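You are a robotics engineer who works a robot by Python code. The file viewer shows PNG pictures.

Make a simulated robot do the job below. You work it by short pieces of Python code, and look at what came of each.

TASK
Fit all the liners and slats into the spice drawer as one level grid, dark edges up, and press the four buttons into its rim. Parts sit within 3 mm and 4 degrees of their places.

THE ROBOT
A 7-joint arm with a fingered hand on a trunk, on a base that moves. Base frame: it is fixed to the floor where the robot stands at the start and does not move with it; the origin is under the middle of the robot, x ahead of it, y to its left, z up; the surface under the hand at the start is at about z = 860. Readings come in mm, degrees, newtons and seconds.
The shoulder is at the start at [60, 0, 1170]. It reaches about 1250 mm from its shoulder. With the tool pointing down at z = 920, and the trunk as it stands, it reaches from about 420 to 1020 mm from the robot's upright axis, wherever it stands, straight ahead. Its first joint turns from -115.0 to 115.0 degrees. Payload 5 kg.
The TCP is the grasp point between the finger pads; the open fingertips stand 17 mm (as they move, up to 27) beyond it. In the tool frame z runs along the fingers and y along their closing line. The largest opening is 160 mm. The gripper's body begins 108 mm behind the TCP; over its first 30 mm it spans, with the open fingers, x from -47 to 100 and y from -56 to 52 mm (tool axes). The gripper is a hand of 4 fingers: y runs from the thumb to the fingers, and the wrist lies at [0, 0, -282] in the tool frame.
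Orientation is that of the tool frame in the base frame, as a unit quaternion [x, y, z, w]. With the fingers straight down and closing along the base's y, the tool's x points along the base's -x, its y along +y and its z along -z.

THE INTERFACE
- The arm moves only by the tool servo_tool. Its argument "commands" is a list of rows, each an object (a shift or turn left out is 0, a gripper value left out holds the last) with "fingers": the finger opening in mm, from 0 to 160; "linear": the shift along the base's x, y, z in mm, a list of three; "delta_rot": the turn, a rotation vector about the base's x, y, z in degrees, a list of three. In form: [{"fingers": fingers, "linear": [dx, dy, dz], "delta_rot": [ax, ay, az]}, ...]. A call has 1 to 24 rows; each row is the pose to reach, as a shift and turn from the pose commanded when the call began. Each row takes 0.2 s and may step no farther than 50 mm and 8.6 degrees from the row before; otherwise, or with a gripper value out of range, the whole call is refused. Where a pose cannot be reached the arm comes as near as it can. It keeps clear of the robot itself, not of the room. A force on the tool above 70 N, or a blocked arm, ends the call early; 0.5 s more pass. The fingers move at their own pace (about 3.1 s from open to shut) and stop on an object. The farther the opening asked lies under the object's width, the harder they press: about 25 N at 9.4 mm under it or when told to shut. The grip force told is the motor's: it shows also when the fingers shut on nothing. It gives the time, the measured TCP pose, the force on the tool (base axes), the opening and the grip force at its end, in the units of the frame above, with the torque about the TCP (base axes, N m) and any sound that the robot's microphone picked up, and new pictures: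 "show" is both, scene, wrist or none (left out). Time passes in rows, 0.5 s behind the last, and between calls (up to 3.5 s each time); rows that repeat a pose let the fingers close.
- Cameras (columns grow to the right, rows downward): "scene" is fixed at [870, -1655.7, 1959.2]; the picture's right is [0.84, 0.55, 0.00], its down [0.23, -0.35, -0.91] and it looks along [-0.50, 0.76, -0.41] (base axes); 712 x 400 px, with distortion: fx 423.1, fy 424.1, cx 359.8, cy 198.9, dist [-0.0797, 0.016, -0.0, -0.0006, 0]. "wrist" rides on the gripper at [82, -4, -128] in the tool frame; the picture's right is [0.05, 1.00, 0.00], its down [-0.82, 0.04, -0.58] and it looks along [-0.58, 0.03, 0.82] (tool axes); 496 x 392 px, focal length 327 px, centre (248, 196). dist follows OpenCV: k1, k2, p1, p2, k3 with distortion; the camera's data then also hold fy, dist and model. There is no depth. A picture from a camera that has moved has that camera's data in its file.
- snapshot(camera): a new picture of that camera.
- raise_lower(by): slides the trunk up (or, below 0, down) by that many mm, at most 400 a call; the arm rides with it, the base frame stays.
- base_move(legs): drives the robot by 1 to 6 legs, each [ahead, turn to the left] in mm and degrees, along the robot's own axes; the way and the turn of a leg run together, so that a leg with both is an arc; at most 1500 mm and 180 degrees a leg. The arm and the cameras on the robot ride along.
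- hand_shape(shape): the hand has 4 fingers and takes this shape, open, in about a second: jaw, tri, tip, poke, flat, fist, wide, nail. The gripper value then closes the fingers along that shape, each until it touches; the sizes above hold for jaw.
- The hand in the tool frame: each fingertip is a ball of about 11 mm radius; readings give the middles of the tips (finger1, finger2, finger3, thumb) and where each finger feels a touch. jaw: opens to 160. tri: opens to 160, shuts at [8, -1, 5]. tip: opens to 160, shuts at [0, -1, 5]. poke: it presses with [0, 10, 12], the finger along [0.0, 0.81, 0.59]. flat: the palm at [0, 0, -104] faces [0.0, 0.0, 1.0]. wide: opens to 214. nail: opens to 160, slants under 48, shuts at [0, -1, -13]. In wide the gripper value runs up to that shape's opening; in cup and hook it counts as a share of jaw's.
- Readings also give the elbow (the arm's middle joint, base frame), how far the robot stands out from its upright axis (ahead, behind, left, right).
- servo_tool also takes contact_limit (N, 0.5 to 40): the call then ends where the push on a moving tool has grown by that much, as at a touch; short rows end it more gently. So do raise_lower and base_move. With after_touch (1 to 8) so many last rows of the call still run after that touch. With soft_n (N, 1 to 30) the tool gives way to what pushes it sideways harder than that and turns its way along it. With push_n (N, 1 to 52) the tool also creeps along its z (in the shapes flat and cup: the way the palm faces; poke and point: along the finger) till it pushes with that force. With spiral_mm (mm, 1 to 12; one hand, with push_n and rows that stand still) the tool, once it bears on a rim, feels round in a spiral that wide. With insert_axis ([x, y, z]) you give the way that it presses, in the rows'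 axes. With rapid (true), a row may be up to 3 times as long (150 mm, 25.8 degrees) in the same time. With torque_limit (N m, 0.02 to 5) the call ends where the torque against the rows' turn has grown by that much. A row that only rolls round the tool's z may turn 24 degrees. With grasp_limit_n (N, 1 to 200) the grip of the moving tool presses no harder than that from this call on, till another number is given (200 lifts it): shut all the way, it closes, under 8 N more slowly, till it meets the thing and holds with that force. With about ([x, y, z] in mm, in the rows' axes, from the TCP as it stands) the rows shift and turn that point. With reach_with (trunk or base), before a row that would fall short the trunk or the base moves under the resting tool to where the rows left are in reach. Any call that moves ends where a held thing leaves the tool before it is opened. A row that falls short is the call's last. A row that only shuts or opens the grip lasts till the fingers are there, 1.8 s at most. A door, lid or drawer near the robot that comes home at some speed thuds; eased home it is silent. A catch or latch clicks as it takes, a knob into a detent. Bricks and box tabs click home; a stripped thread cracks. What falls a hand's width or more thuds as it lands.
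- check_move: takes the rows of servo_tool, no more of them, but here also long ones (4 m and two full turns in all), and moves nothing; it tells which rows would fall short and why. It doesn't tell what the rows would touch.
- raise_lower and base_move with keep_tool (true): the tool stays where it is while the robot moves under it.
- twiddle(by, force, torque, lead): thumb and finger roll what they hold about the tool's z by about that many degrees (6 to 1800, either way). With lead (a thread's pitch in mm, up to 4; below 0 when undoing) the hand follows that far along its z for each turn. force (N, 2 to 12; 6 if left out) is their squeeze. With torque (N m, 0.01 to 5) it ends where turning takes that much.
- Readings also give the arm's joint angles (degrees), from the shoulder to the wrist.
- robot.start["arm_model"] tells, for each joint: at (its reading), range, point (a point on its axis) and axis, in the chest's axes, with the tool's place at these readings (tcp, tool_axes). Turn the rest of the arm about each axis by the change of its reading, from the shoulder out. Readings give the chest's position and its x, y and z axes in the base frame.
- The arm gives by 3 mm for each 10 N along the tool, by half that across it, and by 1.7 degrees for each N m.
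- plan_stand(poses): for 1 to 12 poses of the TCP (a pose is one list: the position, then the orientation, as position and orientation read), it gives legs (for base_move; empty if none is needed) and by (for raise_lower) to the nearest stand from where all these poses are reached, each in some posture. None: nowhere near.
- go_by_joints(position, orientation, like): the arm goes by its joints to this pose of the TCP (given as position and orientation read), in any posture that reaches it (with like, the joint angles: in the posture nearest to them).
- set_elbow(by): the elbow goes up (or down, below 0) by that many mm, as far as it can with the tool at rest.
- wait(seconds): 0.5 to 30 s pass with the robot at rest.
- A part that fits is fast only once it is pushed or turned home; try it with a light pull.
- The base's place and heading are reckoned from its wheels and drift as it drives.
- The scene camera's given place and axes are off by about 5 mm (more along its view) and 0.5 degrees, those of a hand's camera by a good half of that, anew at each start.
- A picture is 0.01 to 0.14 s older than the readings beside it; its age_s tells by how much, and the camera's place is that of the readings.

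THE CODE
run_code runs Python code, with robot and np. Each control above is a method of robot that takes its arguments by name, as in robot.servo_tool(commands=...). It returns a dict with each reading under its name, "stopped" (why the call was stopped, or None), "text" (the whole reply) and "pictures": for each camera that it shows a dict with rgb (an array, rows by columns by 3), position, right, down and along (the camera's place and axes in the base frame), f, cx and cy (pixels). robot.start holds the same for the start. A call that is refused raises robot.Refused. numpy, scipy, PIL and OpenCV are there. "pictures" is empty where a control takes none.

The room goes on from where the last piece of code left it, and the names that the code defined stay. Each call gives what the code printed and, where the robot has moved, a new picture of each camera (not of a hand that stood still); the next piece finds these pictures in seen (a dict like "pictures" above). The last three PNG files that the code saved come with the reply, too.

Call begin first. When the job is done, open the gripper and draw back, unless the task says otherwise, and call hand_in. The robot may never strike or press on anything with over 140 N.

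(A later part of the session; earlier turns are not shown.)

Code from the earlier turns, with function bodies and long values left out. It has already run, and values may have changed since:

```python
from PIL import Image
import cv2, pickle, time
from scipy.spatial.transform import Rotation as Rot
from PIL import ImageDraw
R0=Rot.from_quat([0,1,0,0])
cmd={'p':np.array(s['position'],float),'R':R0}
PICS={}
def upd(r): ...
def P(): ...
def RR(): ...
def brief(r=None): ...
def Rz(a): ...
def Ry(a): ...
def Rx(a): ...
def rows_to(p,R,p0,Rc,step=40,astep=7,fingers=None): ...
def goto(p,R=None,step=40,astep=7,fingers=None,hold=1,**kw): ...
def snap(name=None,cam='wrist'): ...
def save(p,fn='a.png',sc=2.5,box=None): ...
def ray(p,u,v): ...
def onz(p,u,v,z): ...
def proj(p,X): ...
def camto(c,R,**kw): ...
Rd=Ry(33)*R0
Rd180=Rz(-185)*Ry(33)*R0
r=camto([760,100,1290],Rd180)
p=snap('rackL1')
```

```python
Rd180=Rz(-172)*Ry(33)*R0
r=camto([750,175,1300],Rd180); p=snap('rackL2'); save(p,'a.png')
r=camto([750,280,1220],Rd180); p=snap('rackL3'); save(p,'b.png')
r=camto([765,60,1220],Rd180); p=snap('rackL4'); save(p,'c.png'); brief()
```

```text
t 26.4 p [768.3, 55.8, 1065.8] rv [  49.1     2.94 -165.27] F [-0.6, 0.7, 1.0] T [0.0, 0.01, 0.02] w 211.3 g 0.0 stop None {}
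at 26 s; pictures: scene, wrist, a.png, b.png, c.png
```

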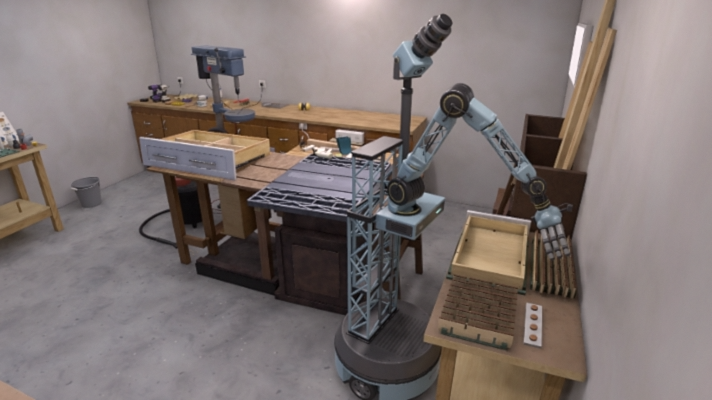

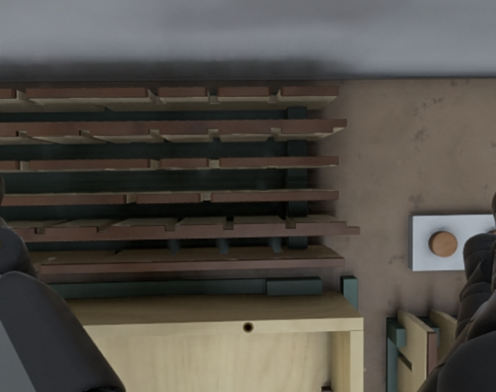

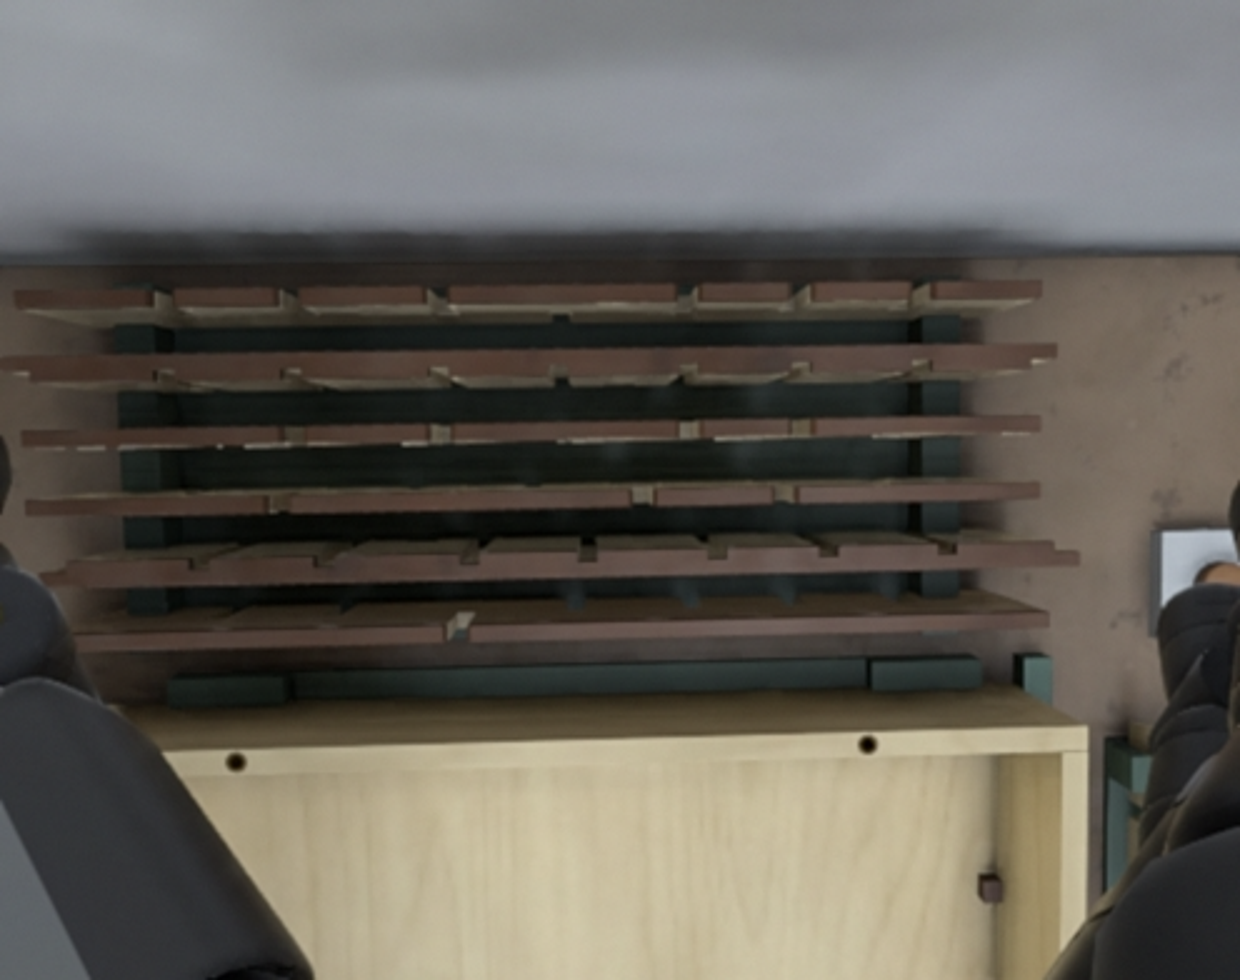

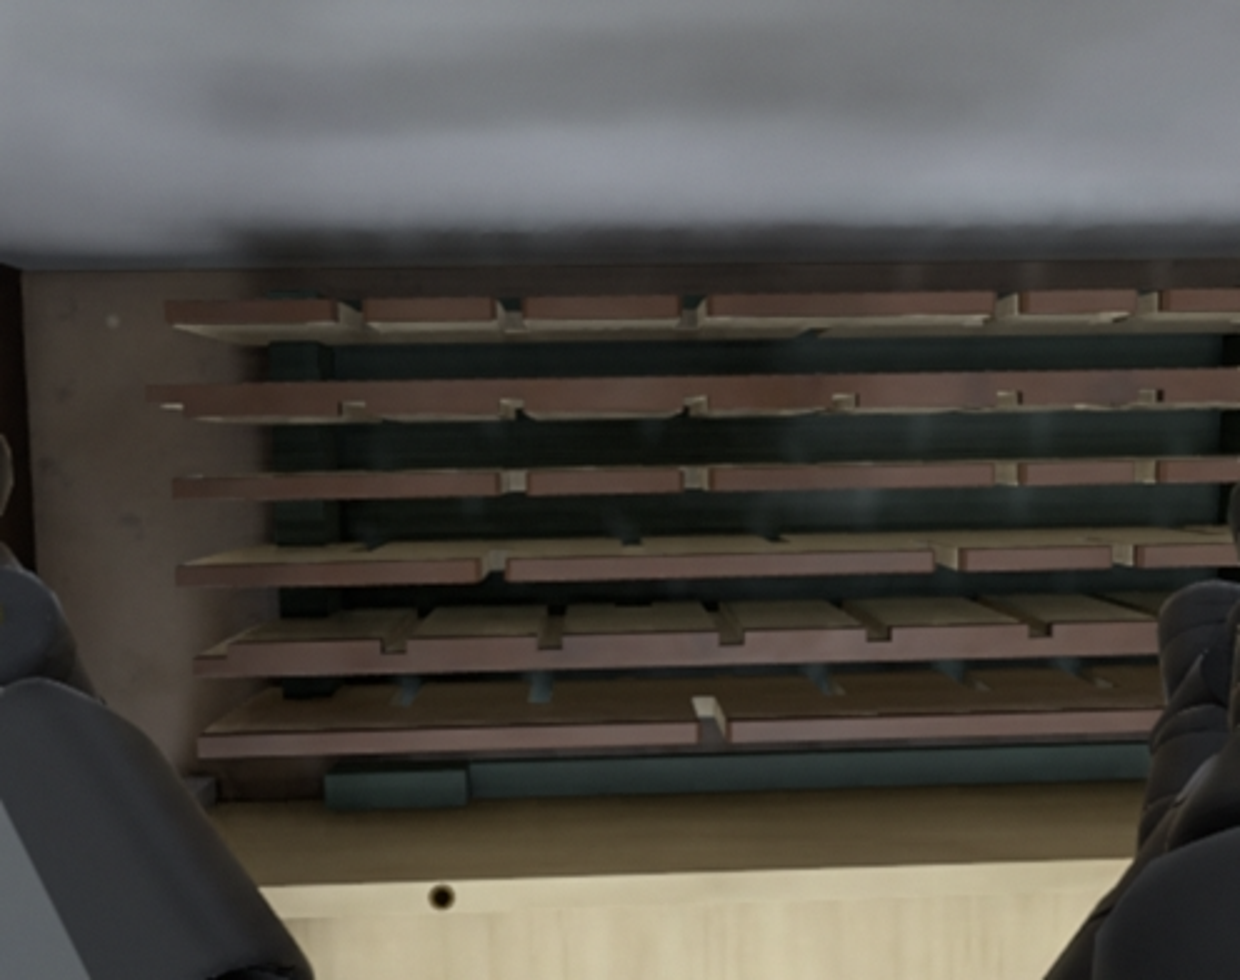

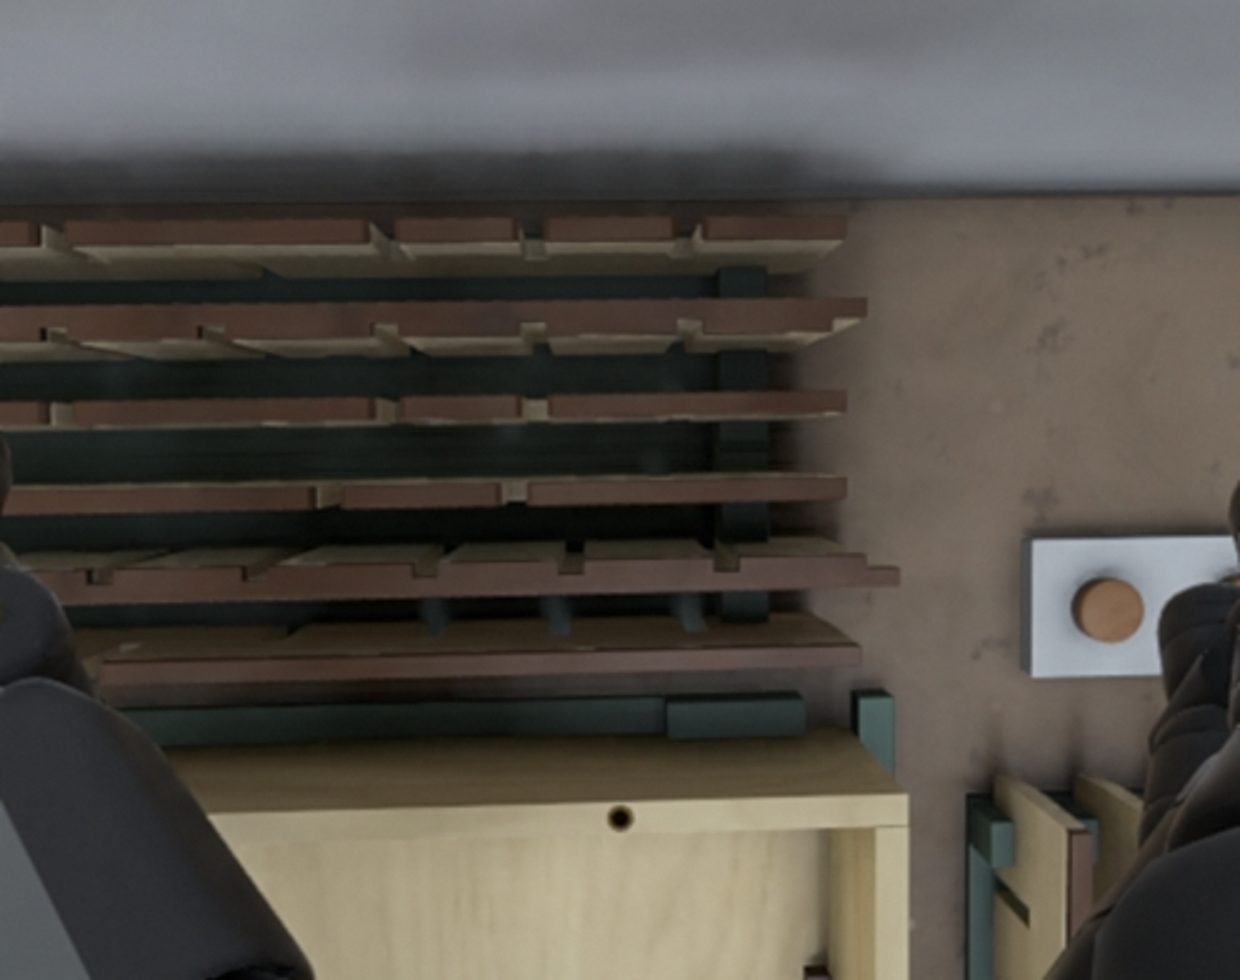

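```python
from scipy.optimize import least_squares
from scipy import ndimage as ndi
def tri(obs):
    A=np.zeros((3,3));b=np.zeros(3)
    for p,u,v in obs:
        d=ray(p,u,v);M=np.eye(3)-np.outer(d,d);A+=M;b+=M@p['position']
    return np.linalg.solve(A,b)
def q(n,x,y,sc=2.5): return (PICS[n],(x+.5)/sc-.5,(y+.5)/sc-.5)
H={}
H['h00']=tri([q('top2',338,122),q('rackS1',1111,73),q('y90a',183,311),q('y180a',807,589)])
H['h10']=tri([q('top2',437,723),q('rackS3',1058,712),q('y90a',802,220),q('y180a',810,48),q('rackL4',620,818)])
H['h01']=tri([q('top2',937,37),q('y180a',347,632)])
H['h11']=tri([q('top2',1013,633),q('y180a',123,149),q('rackL3',441,897)])
H['b0']=tri([q('rackS4',762,664),q('rackS2',944,887),q('y90a',885,505),q('rackL4',1108,610)])
H['b1']=tri([q('rackS4',635,685),q('rackS2',818,908),q('y90a',881,575)])
H['b2']=tri([q('rackS4',506,706),q('rackS2',692,929),q('y90a',878,635)])
H['b3']=tri([q('rackS4',377,727),q('rackS2',565,950),q('y90a',875,690)])
for k,v in H.items(): print(k,v)
def blob(p,uv,kind):
    im=p['rgb'].astype(float)
    rad=9 if kind=='h' else 20
    u,v=int(round(uv[0])),int(round(uv[1]))
    if u-rad<0 or v-rad<0 or u+rad>=496 or v+rad>=392: return None
    w=im[v-rad:v+rad+1,u-rad:u+rad+1]
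    w=cv2.resize(w,None,fx=6,fy=6,interpolation=cv2.INTER_CUBIC)
    if kind=='h':
        g=w.mean(2); bg=np.percentile(g,70); m=g<bg*0.68
    else:
        g=(w[...,0]-w[...,2])/(w.sum(2)+1); m=g>0.11
    lab,n=ndi.label(m); c=lab[rad*6+3,rad*6+3]
    if c==0: return None
    mm=lab==c
    if mm[0].any() or mm[-1].any() or mm[:,0].any() or mm[:,-1].any(): return None
    cy,cx=ndi.center_of_mass(mm)
    return np.array([u-rad+(cx+.5)/6-.5,v-rad+(cy+.5)/6-.5]),mm.sum()/36
OBS=[]
for n,p in PICS.items():
    for k,X in H.items():
        if (X-p['position'])@p['along']<0: continue
        uv=proj(p,X); b=blob(p,uv,k[0])
        if b: OBS.append((n,k,b[0])); print(n,k,b[0],b[0]-uv,round(b[1]))
```

```text
h00 [350.4  -23.44 931.  ]
h10 [638.56  32.65 929.44]
h01 [281.27 265.1  914.61]
h11 [580.95 314.76 929.11]
b0 [ 736.91 -161.27  875.71]
b1 [ 748.11 -218.81  872.36]
b2 [ 760.79 -278.39  870.3 ]
b3 [ 772.86 -338.23  869.74]
top1 h10 [174.63 289.05] [ 2.   -2.85] 39
top1 h01 [374.42  14.39] [ 3.07 -0.41] 39
top2 h01 [374.34  14.29] [ 3.14 -0.49] 39
rackS1 b0 [286.73 352.83] [-0.63 -1.9 ] 351
rackS1 b1 [240.18 360.54] [-1.63 -0.15] 355
rackS1 b2 [193.34 368.26] [-1.57  0.01] 360
rackS2 b0 [376.9  354.41] [ 0.67 -3.22] 428
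rackS2 b1 [326.74 362.81] [ 0.17 -1.31] 424
rackS3 h10 [422.84 284.48] [ 4.31 -2.32] 66
rackS3 b0 [223.34 346.85] [-0.2  -2.93] 428
rackS3 b1 [172.14 355.12] [-1.85 -1.13] 431
rackS3 b2 [120.99 363.15] [-1.81 -1.29] 429
rackS4 b0 [304.5  265.66] [ 0.28 -3.34] 410
rackS4 b1 [253.49 273.88] [-0.93 -1.99] 407
rackS4 b2 [202.2  282.09] [-1.04 -2.12] 413
rackS4 b3 [150.6 290.3] [-1.09 -2.1 ] 427
y90a h10 [320.63  88.02] [ 2.82 -2.12] 50
y90a b0 [353.73 201.95] [ 2.04 -1.51] 176
y90a b1 [352.28 229.57] [2.46 0.2 ] 145
y90a b2 [350.99 254.01] [2.09 0.54] 122
y90a b3 [349.94 275.73] [2.   0.26] 102
y180a h11 [48.66 59.16] [ 0.9  -2.33] 60
rackL1 b0 [451.93 187.06] [ 6.56 -2.66] 352
at 26 s; pictures: none, as the robot has not moved
```

```python
def holec(p,uv,rad=5):
    im=p['rgb'].astype(float).mean(2)
    u,v=int(round(uv[0])),int(round(uv[1]))
    if u-9<0 or v-9<0 or u+9>=496 or v+9>=392: return None
    g=ndi.gaussian_filter(im,1.5)[v-rad:v+rad+1,u-rad:u+rad+1]
    j,i=np.unravel_index(g.argmin(),g.shape); u+=i-rad; v+=j-rad
    if u-8<0 or v-8<0 or u+8>=496 or v+8>=392: return None
    # radial edge search
    pts=[];c=np.array([u,v],float)
    for it in range(2):
        pts=[]
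        for a in np.linspace(0,2*np.pi,32,endpoint=False):
            rr=np.arange(0,8,0.1); d=np.array([np.cos(a),np.sin(a)])
            pr=ndi.map_coordinates(im,[c[1]+rr*d[1],c[0]+rr*d[0]],order=3,mode='nearest')
            mx=pr.max(); th=mx*0.72
            k=np.argmax(pr>th)
            if k>5: pts.append(c+rr[k]*d)
        if len(pts)<20: return None
        e=cv2.fitEllipse(np.array(pts,np.float32)); c=np.array(e[0])
    return c,e[1]
man={'h00':[('top2',338,122),('top1',338,122),('rackS1',1111,73),('y90a',183,311),('y180a',807,589)],
'h10':[('top2',437,723),('rackS3',1058,712),('y90a',802,220),('y180a',810,48),('rackL4',620,818),('rackL1',781,714),('rackL2',868,745)],
'h01':[('top2',937,37),('y180a',347,632)],
'h11':[('top2',1013,633),('y180a',123,149),('rackL3',441,897),('rackL2',236,762)]}
OBS=[o for o in OBS if o[1][0]=='b']
for k,l in man.items():
    for n,x,y in l:
        _,u,v=q(n,x,y); h=holec(PICS[n],(u,v)); print(k,n,(u,v),h)
        OBS.append((n,k,h[0] if h else np.array([u,v])))
for n,k,x,y in[('rackL4','b0',1108,610)]:
    _,u,v=q(n,x,y); b=blob(PICS[n],(u,v),'b'); print(b); OBS.append((n,k,b[0]))
def corr(p,x):
    # x: rotvec(deg, camera axes), translation (camera axes), df
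    M=np.stack([p['right'],p['down'],p['along']],1)
    M2=M@Rot.from_rotvec(x[:3],degrees=True).as_matrix()
    o=dict(p); o['right'],o['down'],o['along']=M2.T; o['position']=p['position']+M@x[3:6]; o['f']=p['f']*(1+x[6]/100)
    return o
def BA(OBS,H,prior=(0.5,3,0.1)):
    ks=list(H)
    def res(x):
        X=dict(zip(ks,x[7:].reshape(-1,3)))
        r=[ (proj(corr(PICS[n],x[:7]),X[k])-uv) for n,k,uv in OBS]
        return np.concatenate([np.ravel(r)/0.5,x[:3]/prior[0],x[3:6]/prior[1],x[6:7]/prior[2]])
    x0=np.concatenate([np.zeros(7)]+[H[k] for k in ks])
    o=least_squares(res,x0,loss='soft_l1')
    return o.x[:7],dict(zip(ks,o.x[7:].reshape(-1,3))),o.fun[:2*len(OBS)].reshape(-1,2)*0.5
cx_,H2,rs=BA(OBS,H)
print(cx_)
for k,v in H2.items(): print(k,v)
for o,r_ in zip(OBS,rs): print(o[0],o[1],r_)
```

```text
h00 top2 (134.9, 48.5) (array([134.82,  48.4 ]), (7.532894134521484, 8.048762321472168))
h00 top1 (134.9, 48.5) (array([135.04,  48.52]), (7.5653276443481445, 8.10582160949707))
h00 rackS1 (444.1, 28.9) (array([443.98,  28.89]), (8.60753059387207, 9.017202377319336))
h00 y90a (72.9, 124.1) (array([ 72.81, 124.28]), (6.017716884613037, 8.98274040222168))
h00 y180a (322.5, 235.3) (array([322.42, 235.29]), (3.791382312774658, 6.3183183670043945))
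h10 top2 (174.5, 288.9) (array([174.56, 288.86]), (6.982227802276611, 7.937231540679932))
h10 rackS3 (422.9, 284.5) (array([422.83, 284.38]), (9.09333324432373, 9.723877906799316))
h10 y90a (320.5, 87.7) (array([320.56,  88.06]), (7.681055545806885, 9.047769546508789))
h10 y180a (323.7, 18.9) (array([323.46,  19.41]), (9.382244110107422, 10.890061378479004))
h10 rackL4 (247.7, 326.9) (array([247.72, 326.92]), (10.3454008102417, 10.653365135192871))
h10 rackL1 (312.1, 285.3) (array([311.98, 285.18]), (7.849813938140869, 8.559934616088867))
h10 rackL2 (346.9, 297.7) (array([346.69, 297.46]), (7.671051025390625, 8.042644500732422))
h01 top2 (374.5, 14.5) (array([374.34,  14.25]), (7.21271276473999, 7.85612154006958))
h01 y180a (138.5, 252.5) None
h11 top2 (404.9, 252.9) (array([404.66, 252.87]), (6.9642109870910645, 7.73457670211792))
h11 y180a (48.9, 59.3) (array([48.65, 59.18]), (7.7127275466918945, 10.735114097595215))
h11 rackL3 (176.1, 358.5) (array([176.24, 358.52]), (9.951921463012695, 10.77566146850586))
h11 rackL2 (94.1, 304.5) (array([ 93.98, 304.49]), (7.655069828033447, 8.708680152893066))
(array([442.85, 243.48]), np.float64(514.9722222222222))
[-0.21 -0.06  0.06 -3.01  2.09  0.31  0.02]
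h00 [351.02 -24.86 932.32]
h10 [637.63  31.73 932.56]
h01 [293.4  259.14 930.58]
h11 [581.55 313.56 934.45]
b0 [ 736.92 -164.79  876.28]
b1 [ 748.74 -223.63  875.78]
b2 [ 761.17 -283.01  873.83]
b3 [ 772.96 -342.24  872.78]
rackS1 b0 [ 0.8  -0.91]
rackS1 b1 [ 0.74 -0.98]
rackS1 b2 [ 0.5  -1.22]
rackS2 b0 [-0.39  0.26]
rackS2 b1 [-0.43  0.2 ]
rackS3 b0 [0.26 0.01]
rackS3 b1 [0.25 0.02]
rackS3 b2 [-0.02  0.1 ]
rackS4 b0 [-0.15  0.35]
rackS4 b1 [-0.07  0.23]
rackS4 b2 [-0.25  0.28]
rackS4 b3 [0.   0.02]
y90a b0 [-0.11  0.89]
y90a b1 [-0.02  0.76]
y90a b2 [0.12 0.25]
y90a b3 [-0.03 -0.  ]
rackL1 b0 [-0.55 -0.47]
top2 h00 [0.25 0.11]
top1 h00 [0.15 0.01]
rackS1 h00 [ 0.09 -0.77]
y90a h00 [0.12 0.13]
y180a h00 [ 0.68 -0.43]
top2 h10 [-0.27  0.13]
rackS3 h10 [ 0.18 -0.93]
y90a h10 [-0.09  0.35]
y180a h10 [ 0.26 -1.52]
rackL4 h10 [-0.04  0.68]
rackL1 h10 [-0.3  -0.87]
rackL2 h10 [-0.7   0.07]
top2 h01 [-0.16 -0.02]
y180a h01 [-0.22  0.03]
top2 h11 [-0.17  0.15]
y180a h11 [ 0.29 -0.21]
rackL3 h11 [-0.01 -0.2 ]
rackL2 h11 [-0.74  0.98]
rackL4 b0 [0.16 0.56]
at 26 s; pictures: none, as the robot has not moved
```

```python
CAL=cx_.copy()
def C(n): return corr(PICS[n] if isinstance(n,str) else n,CAL)
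O=np.mean([H2[k] for k in('h00','h10','h01','h11')],0); O[2]=0
TH=11.2
def W(u,v=None,z=None):
    a=np.asarray(u if v is None else [u,v,z],float); return Rz(TH).apply(a)+O
def D(X): return Rz(-TH).apply(np.asarray(X,float)-O)
def T(*l):
    obs=[(C(n),)+q(n,x,y)[1:] for n,x,y in l]
    X=tri(obs); return D(X), np.array([np.linalg.norm(proj(p,X)-[u,v]) for p,u,v in obs])
for k in H2: print(k,D(H2[k]))
print('S8 near end',T(('rackS1',712,173),('rackS2',982,108),('rackS3',520,73),('y90a',341,568),('y180a',1101,533)))
print('S8 far end',T(('rackS1',797,768),('rackS2',1064,761),('rackS3',624,738),('rackS4',856,502)))
print('S0 near end',T(('rackS1',39,273),('rackS2',248,216)))
print('S6 near',T(('rackS1',546,197),('rackS2',801,134),('rackS3',334,100)))
print('S6 far',T(('rackS1',638,796),('rackS2',891,789),('rackS3',445,766),('rackS4',679,530)))
print('L0 -v end',T(('rackL2',1048,618),('rackL4',860,654),('rackL1',941,546),('top2',284,848),('y90a',911,373)))
print('L5 -v end',T(('rackL2',1041,289),('rackL4',846,228),('rackL1',854,212)))
print('floor corner',T(('top2',212,200),('y90a',303,412),('y180a',934,506)))
print('rim in corner',T(('top2',149,163),('y90a',275,466),('y180a',966,566),('rackS1',901,119)))
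print('rim in corner',T(('top2',248,738),('y90a',792,401),('y180a',1046,33),('rackS3',828,730),('rackL4',875,827)))
print('key -v',T(('top2',271,533),('y90a',607,366),('y180a',957,231),('rackL2',992,889)))
print('key -u',T(('top2',790,126),('y180a',451,552)))
print('key +v',T(('top2',1094,312),('y180a',144,418)))
```

```text
h00 [-145.66 -144.2   932.32]
h10 [ 146.48 -144.36  932.56]
h01 [-147.02  145.57  930.58]
h11 [146.21 142.99 934.45]
b0 [ 205.7  -356.43  876.28]
b1 [ 205.87 -416.44  875.78]
b2 [ 206.53 -477.1   873.83]
b3 [ 206.59 -537.49  872.78]
S8 near end (array([-131.33, -316.19,  924.16]), array([1.53, 1.13, 0.79, 0.13, 0.82]))
S8 far end (array([ 132.14, -317.47,  926.46]), array([1.21, 0.5 , 0.91, 0.63]))
S0 near end (array([-127.09, -600.65,  934.16]), array([0.69, 0.72]))
S6 near (array([-129.94, -388.96,  927.48]), array([0.89, 0.8 , 0.49]))
S6 far (array([ 132.17, -389.31,  926.84]), array([1.66, 0.95, 0.83, 0.49]))
L0 -v end (array([ 200.95, -233.57,  923.46]), array([1.41, 0.61, 1.52, 1.69, 0.79]))
L5 -v end (array([ 354.24, -227.27,  928.75]), array([1.05, 0.11, 0.99]))
floor corner (array([-140.71, -235.  ,  872.22]), array([1.19, 0.31, 0.76]))
rim in corner (array([-138.87, -235.71,  931.83]), array([0.57, 1.2 , 1.01, 0.34]))
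rim in corner (array([ 139.73, -236.22,  931.58]), array([0.2 , 0.24, 1.38, 0.59, 0.94]))
key -v (array([  43.95, -230.53,  877.  ]), array([0.01, 0.64, 1.22, 1.19]))
key -u (array([-134.16,   84.29,  876.68]), array([0.38, 0.35]))
key +v (array([ -9.45, 241.18, 874.55]), array([0.09, 0.12]))
at 26 s; pictures: none, as the robot has not moved
```

```python
def rect(p,ur,vr,z,sc=3,grid=20,fn=None,gam=1.0):
    # image: columns = v, rows = u
    us=np.arange(ur[0],ur[1],1/sc); vs=np.arange(vr[0],vr[1],1/sc)
    U,V=np.meshgrid(us,vs,indexing='ij')
    X=Rz(TH).apply(np.stack([U.ravel(),V.ravel(),np.full(U.size,z)],1))+O
    uv=proj(p,X).reshape(U.shape+(2,)).astype(np.float32)
    out=cv2.remap(p['rgb'],uv[...,0],uv[...,1],cv2.INTER_CUBIC)
    if gam!=1: out=(255*(out/255.)**gam).astype(np.uint8)
    im=Image.fromarray(out); d=ImageDraw.Draw(im)
    if grid:
        for v in np.arange(np.ceil(vr[0]/grid)*grid,vr[1],grid):
            x=(v-vr[0])*sc; d.line([x,0,x,8],fill=(255,255,0)); d.text((x+2,8),str(int(v)),fill=(255,255,0)); d.line([x,im.height-8,x,im.height],fill=(255,255,0))
        for u in np.arange(np.ceil(ur[0]/grid)*grid,ur[1],grid):
            y=(u-ur[0])*sc; d.line([0,y,8,y],fill=(255,255,0)); d.text((10,y-4),str(int(u)),fill=(255,255,0)); d.line([im.width-8,y,im.width,y],fill=(255,255,0))
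    if fn: im.save(fn)
    return im
def vstack(ims,fn):
    w=max(i.width for i in ims);h=sum(i.height for i in ims)
    o=Image.new('RGB',(w,h));y=0
    for i in ims: o.paste(i,(0,y));y+=i.height
    o.save(fn)
def hstack(ims,fn):
    w=sum(i.width for i in ims);h=max(i.height for i in ims)
    o=Image.new('RGB',(w,h));y=0
    for i in ims: o.paste(i,(y,0));y+=i.width
    o.save(fn)
vstack([rect(C(n),(180,375),(-260,260),926,sc=3,gam=.7) for n in('rackL2','rackL3')],'a.png')
rect(C('rackS2'),(-160,160),(-630,-290),926,sc=4,gam=.7,fn='b.png')
rect(C('rackS1'),(-160,160),(-630,-290),926,sc=4,gam=.7,fn='c.png')
```

```text
at 26 s; pictures: a.png, b.png, c.png
```

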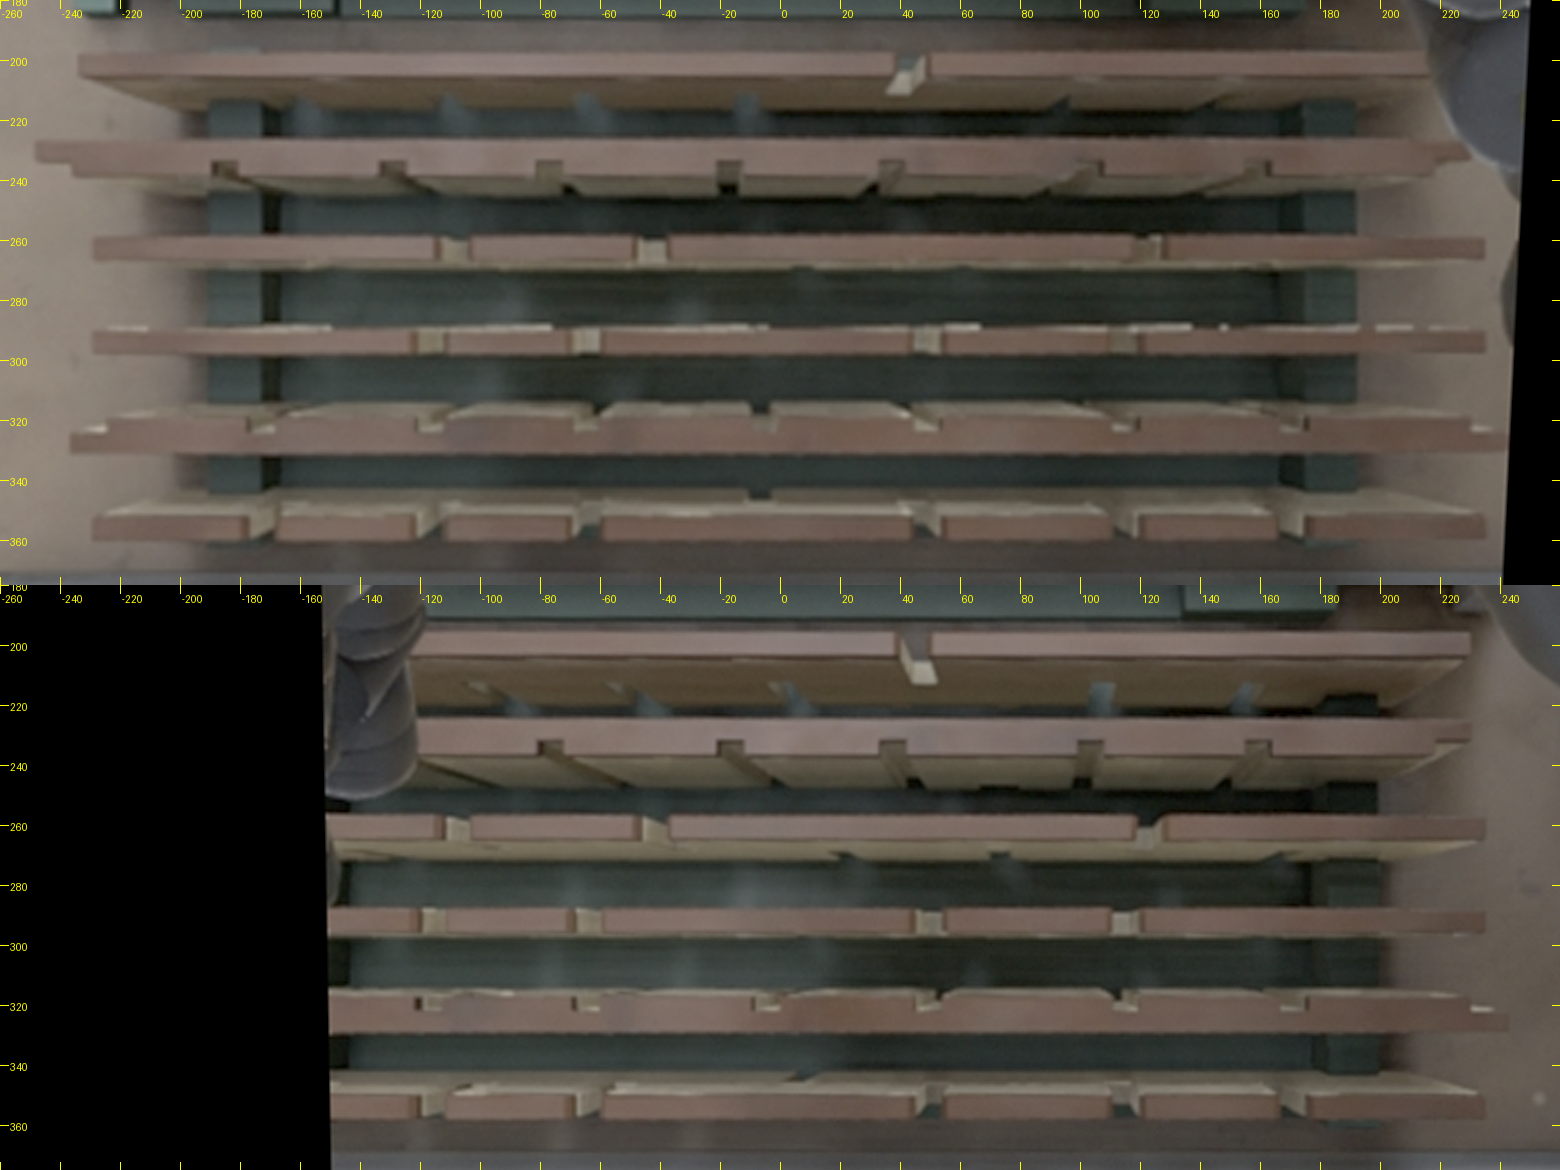

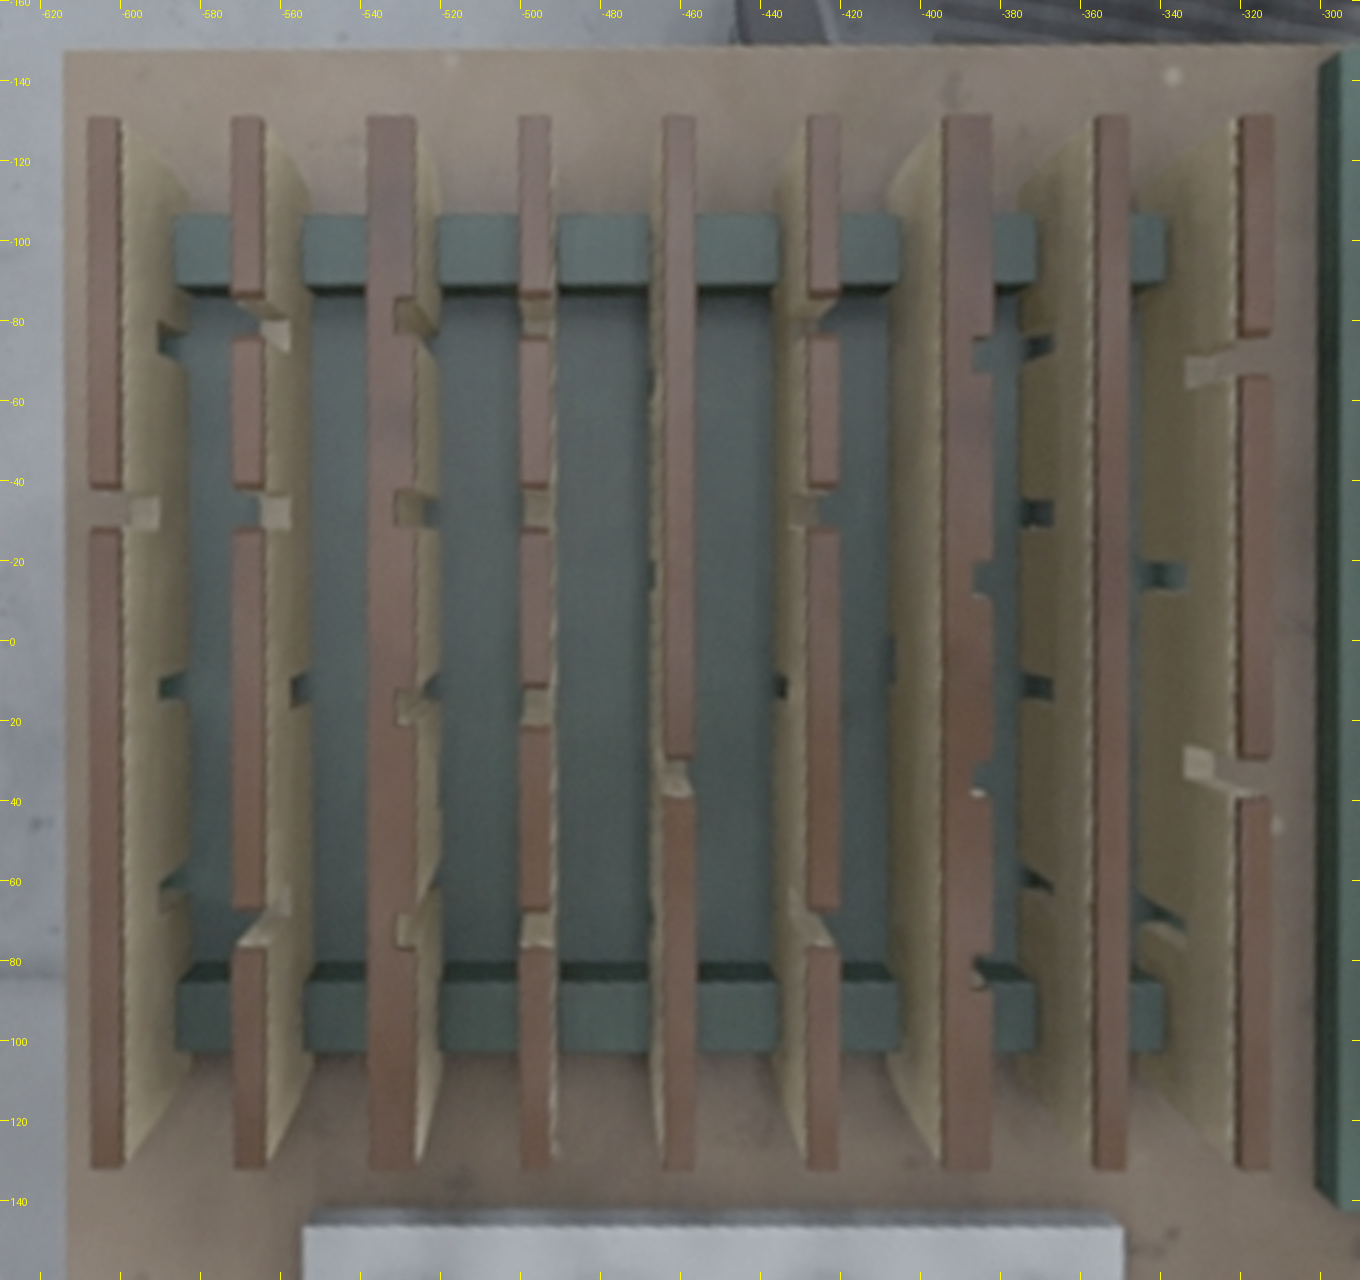

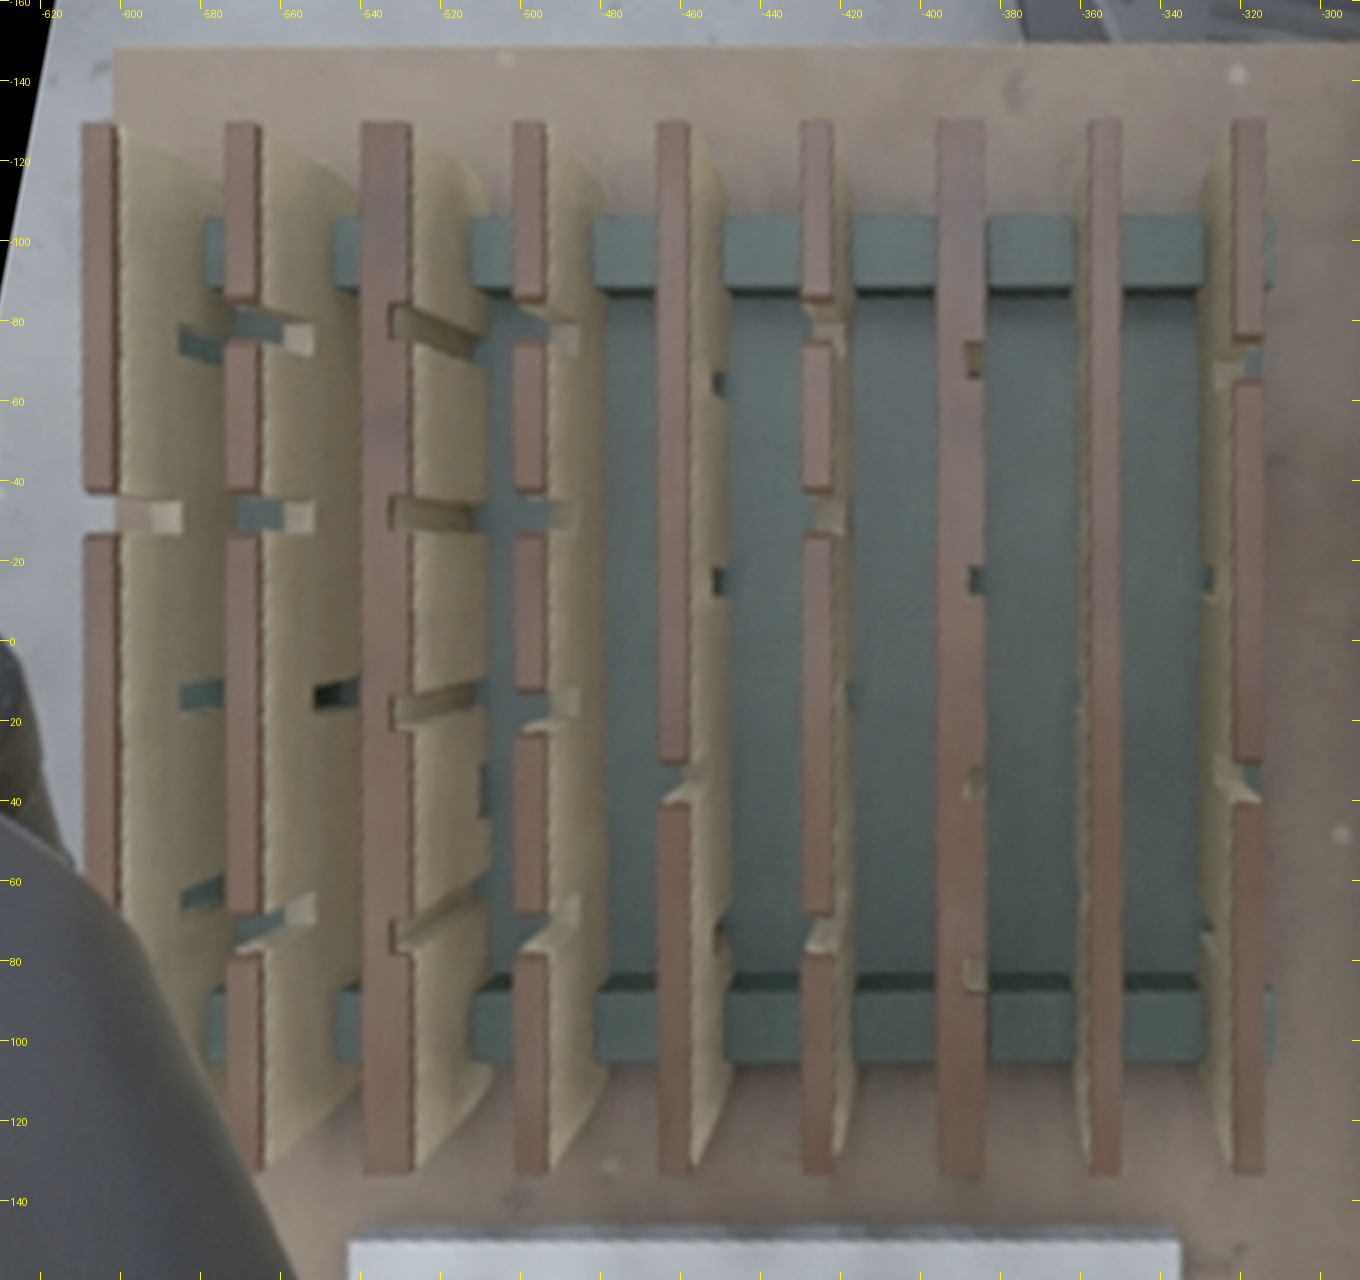

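```python
def RY(a,tilt=0): return Rz(TH+a)*Ry(tilt)*R0
r=goto(W(100,-20,1120),RY(-180)); r=goto(W(60,-20,1100),RY(-90)); brief()
ims=[]
for sh in('jaw','tri','tip','nail'):
    r=upd(robot.hand_shape(shape=sh))
    for w in(30,12):
        r=goto(cmd['p'],fingers=w,hold=14 if w==30 else 4); print(sh,w,r['grip_width'],r['fingertips'])
        p=snap(f'{sh}{w}'); ims.append(Image.fromarray(p['rgb']).resize((744,588),Image.BICUBIC))
o=Image.new('RGB',(1488,1176))
for i in range(4): o.paste(ims[i],((i%2)*744,(i//2)*588))
o.save('a.png')
for i in range(4): o.paste(ims[4+i],((i%2)*744,(i//2)*588))
o.save('b.png')
```

```text
t 31.0 p [528.9, 136.4, 1100.9] rv [  0.     0.25 -78.39] F [0.4, -0.4, 0.2] T [-0.01, 0.0, 0.01] w 211.3 g 0.1 stop None {}
jaw 30 30.6 [[29.8, 26.3, 6.1], [-0.2, 25.6, 6.5], [-29.4, 26.2, 6.5], [0.0, -26.9, 4.4]]
jaw 12 11.7 [[30.2, 15.7, 6.0], [0.0, 16.3, 6.1], [-30.2, 15.7, 6.1], [0.1, -18.6, 3.9]]
tri 30 30.0 [[29.6, 24.9, 6.0], [0.8, 25.8, 5.9], [-30.2, 123.7, -14.9], [0.0, -28.1, 3.9]]
tri 12 11.2 [[29.8, 15.5, 5.6], [0.4, 16.0, 6.1], [-30.0, 125.8, -15.5], [-0.5, -20.0, 3.5]]
tip 30 31.5 [[29.7, 124.2, -15.2], [0.1, 26.4, 5.8], [-29.8, 124.9, -16.0], [0.5, -27.6, 3.9]]
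tip 12 12.9 [[30.4, 124.8, -15.5], [0.1, 16.0, 6.9], [-29.8, 124.9, -16.0], [-0.2, -18.9, 2.8]]
nail 30 30.4 [[30.4, 124.8, -15.5], [0.0, 25.3, -11.7], [-29.4, 123.7, -13.9], [0.5, -27.9, -14.4]]
nail 12 11.8 [[30.4, 124.8, -15.5], [0.0, 16.4, -11.8], [-29.7, 120.9, -12.2], [0.2, -19.0, -13.4]]
at 65 s; pictures: scene, wrist, a.png, b.png
```

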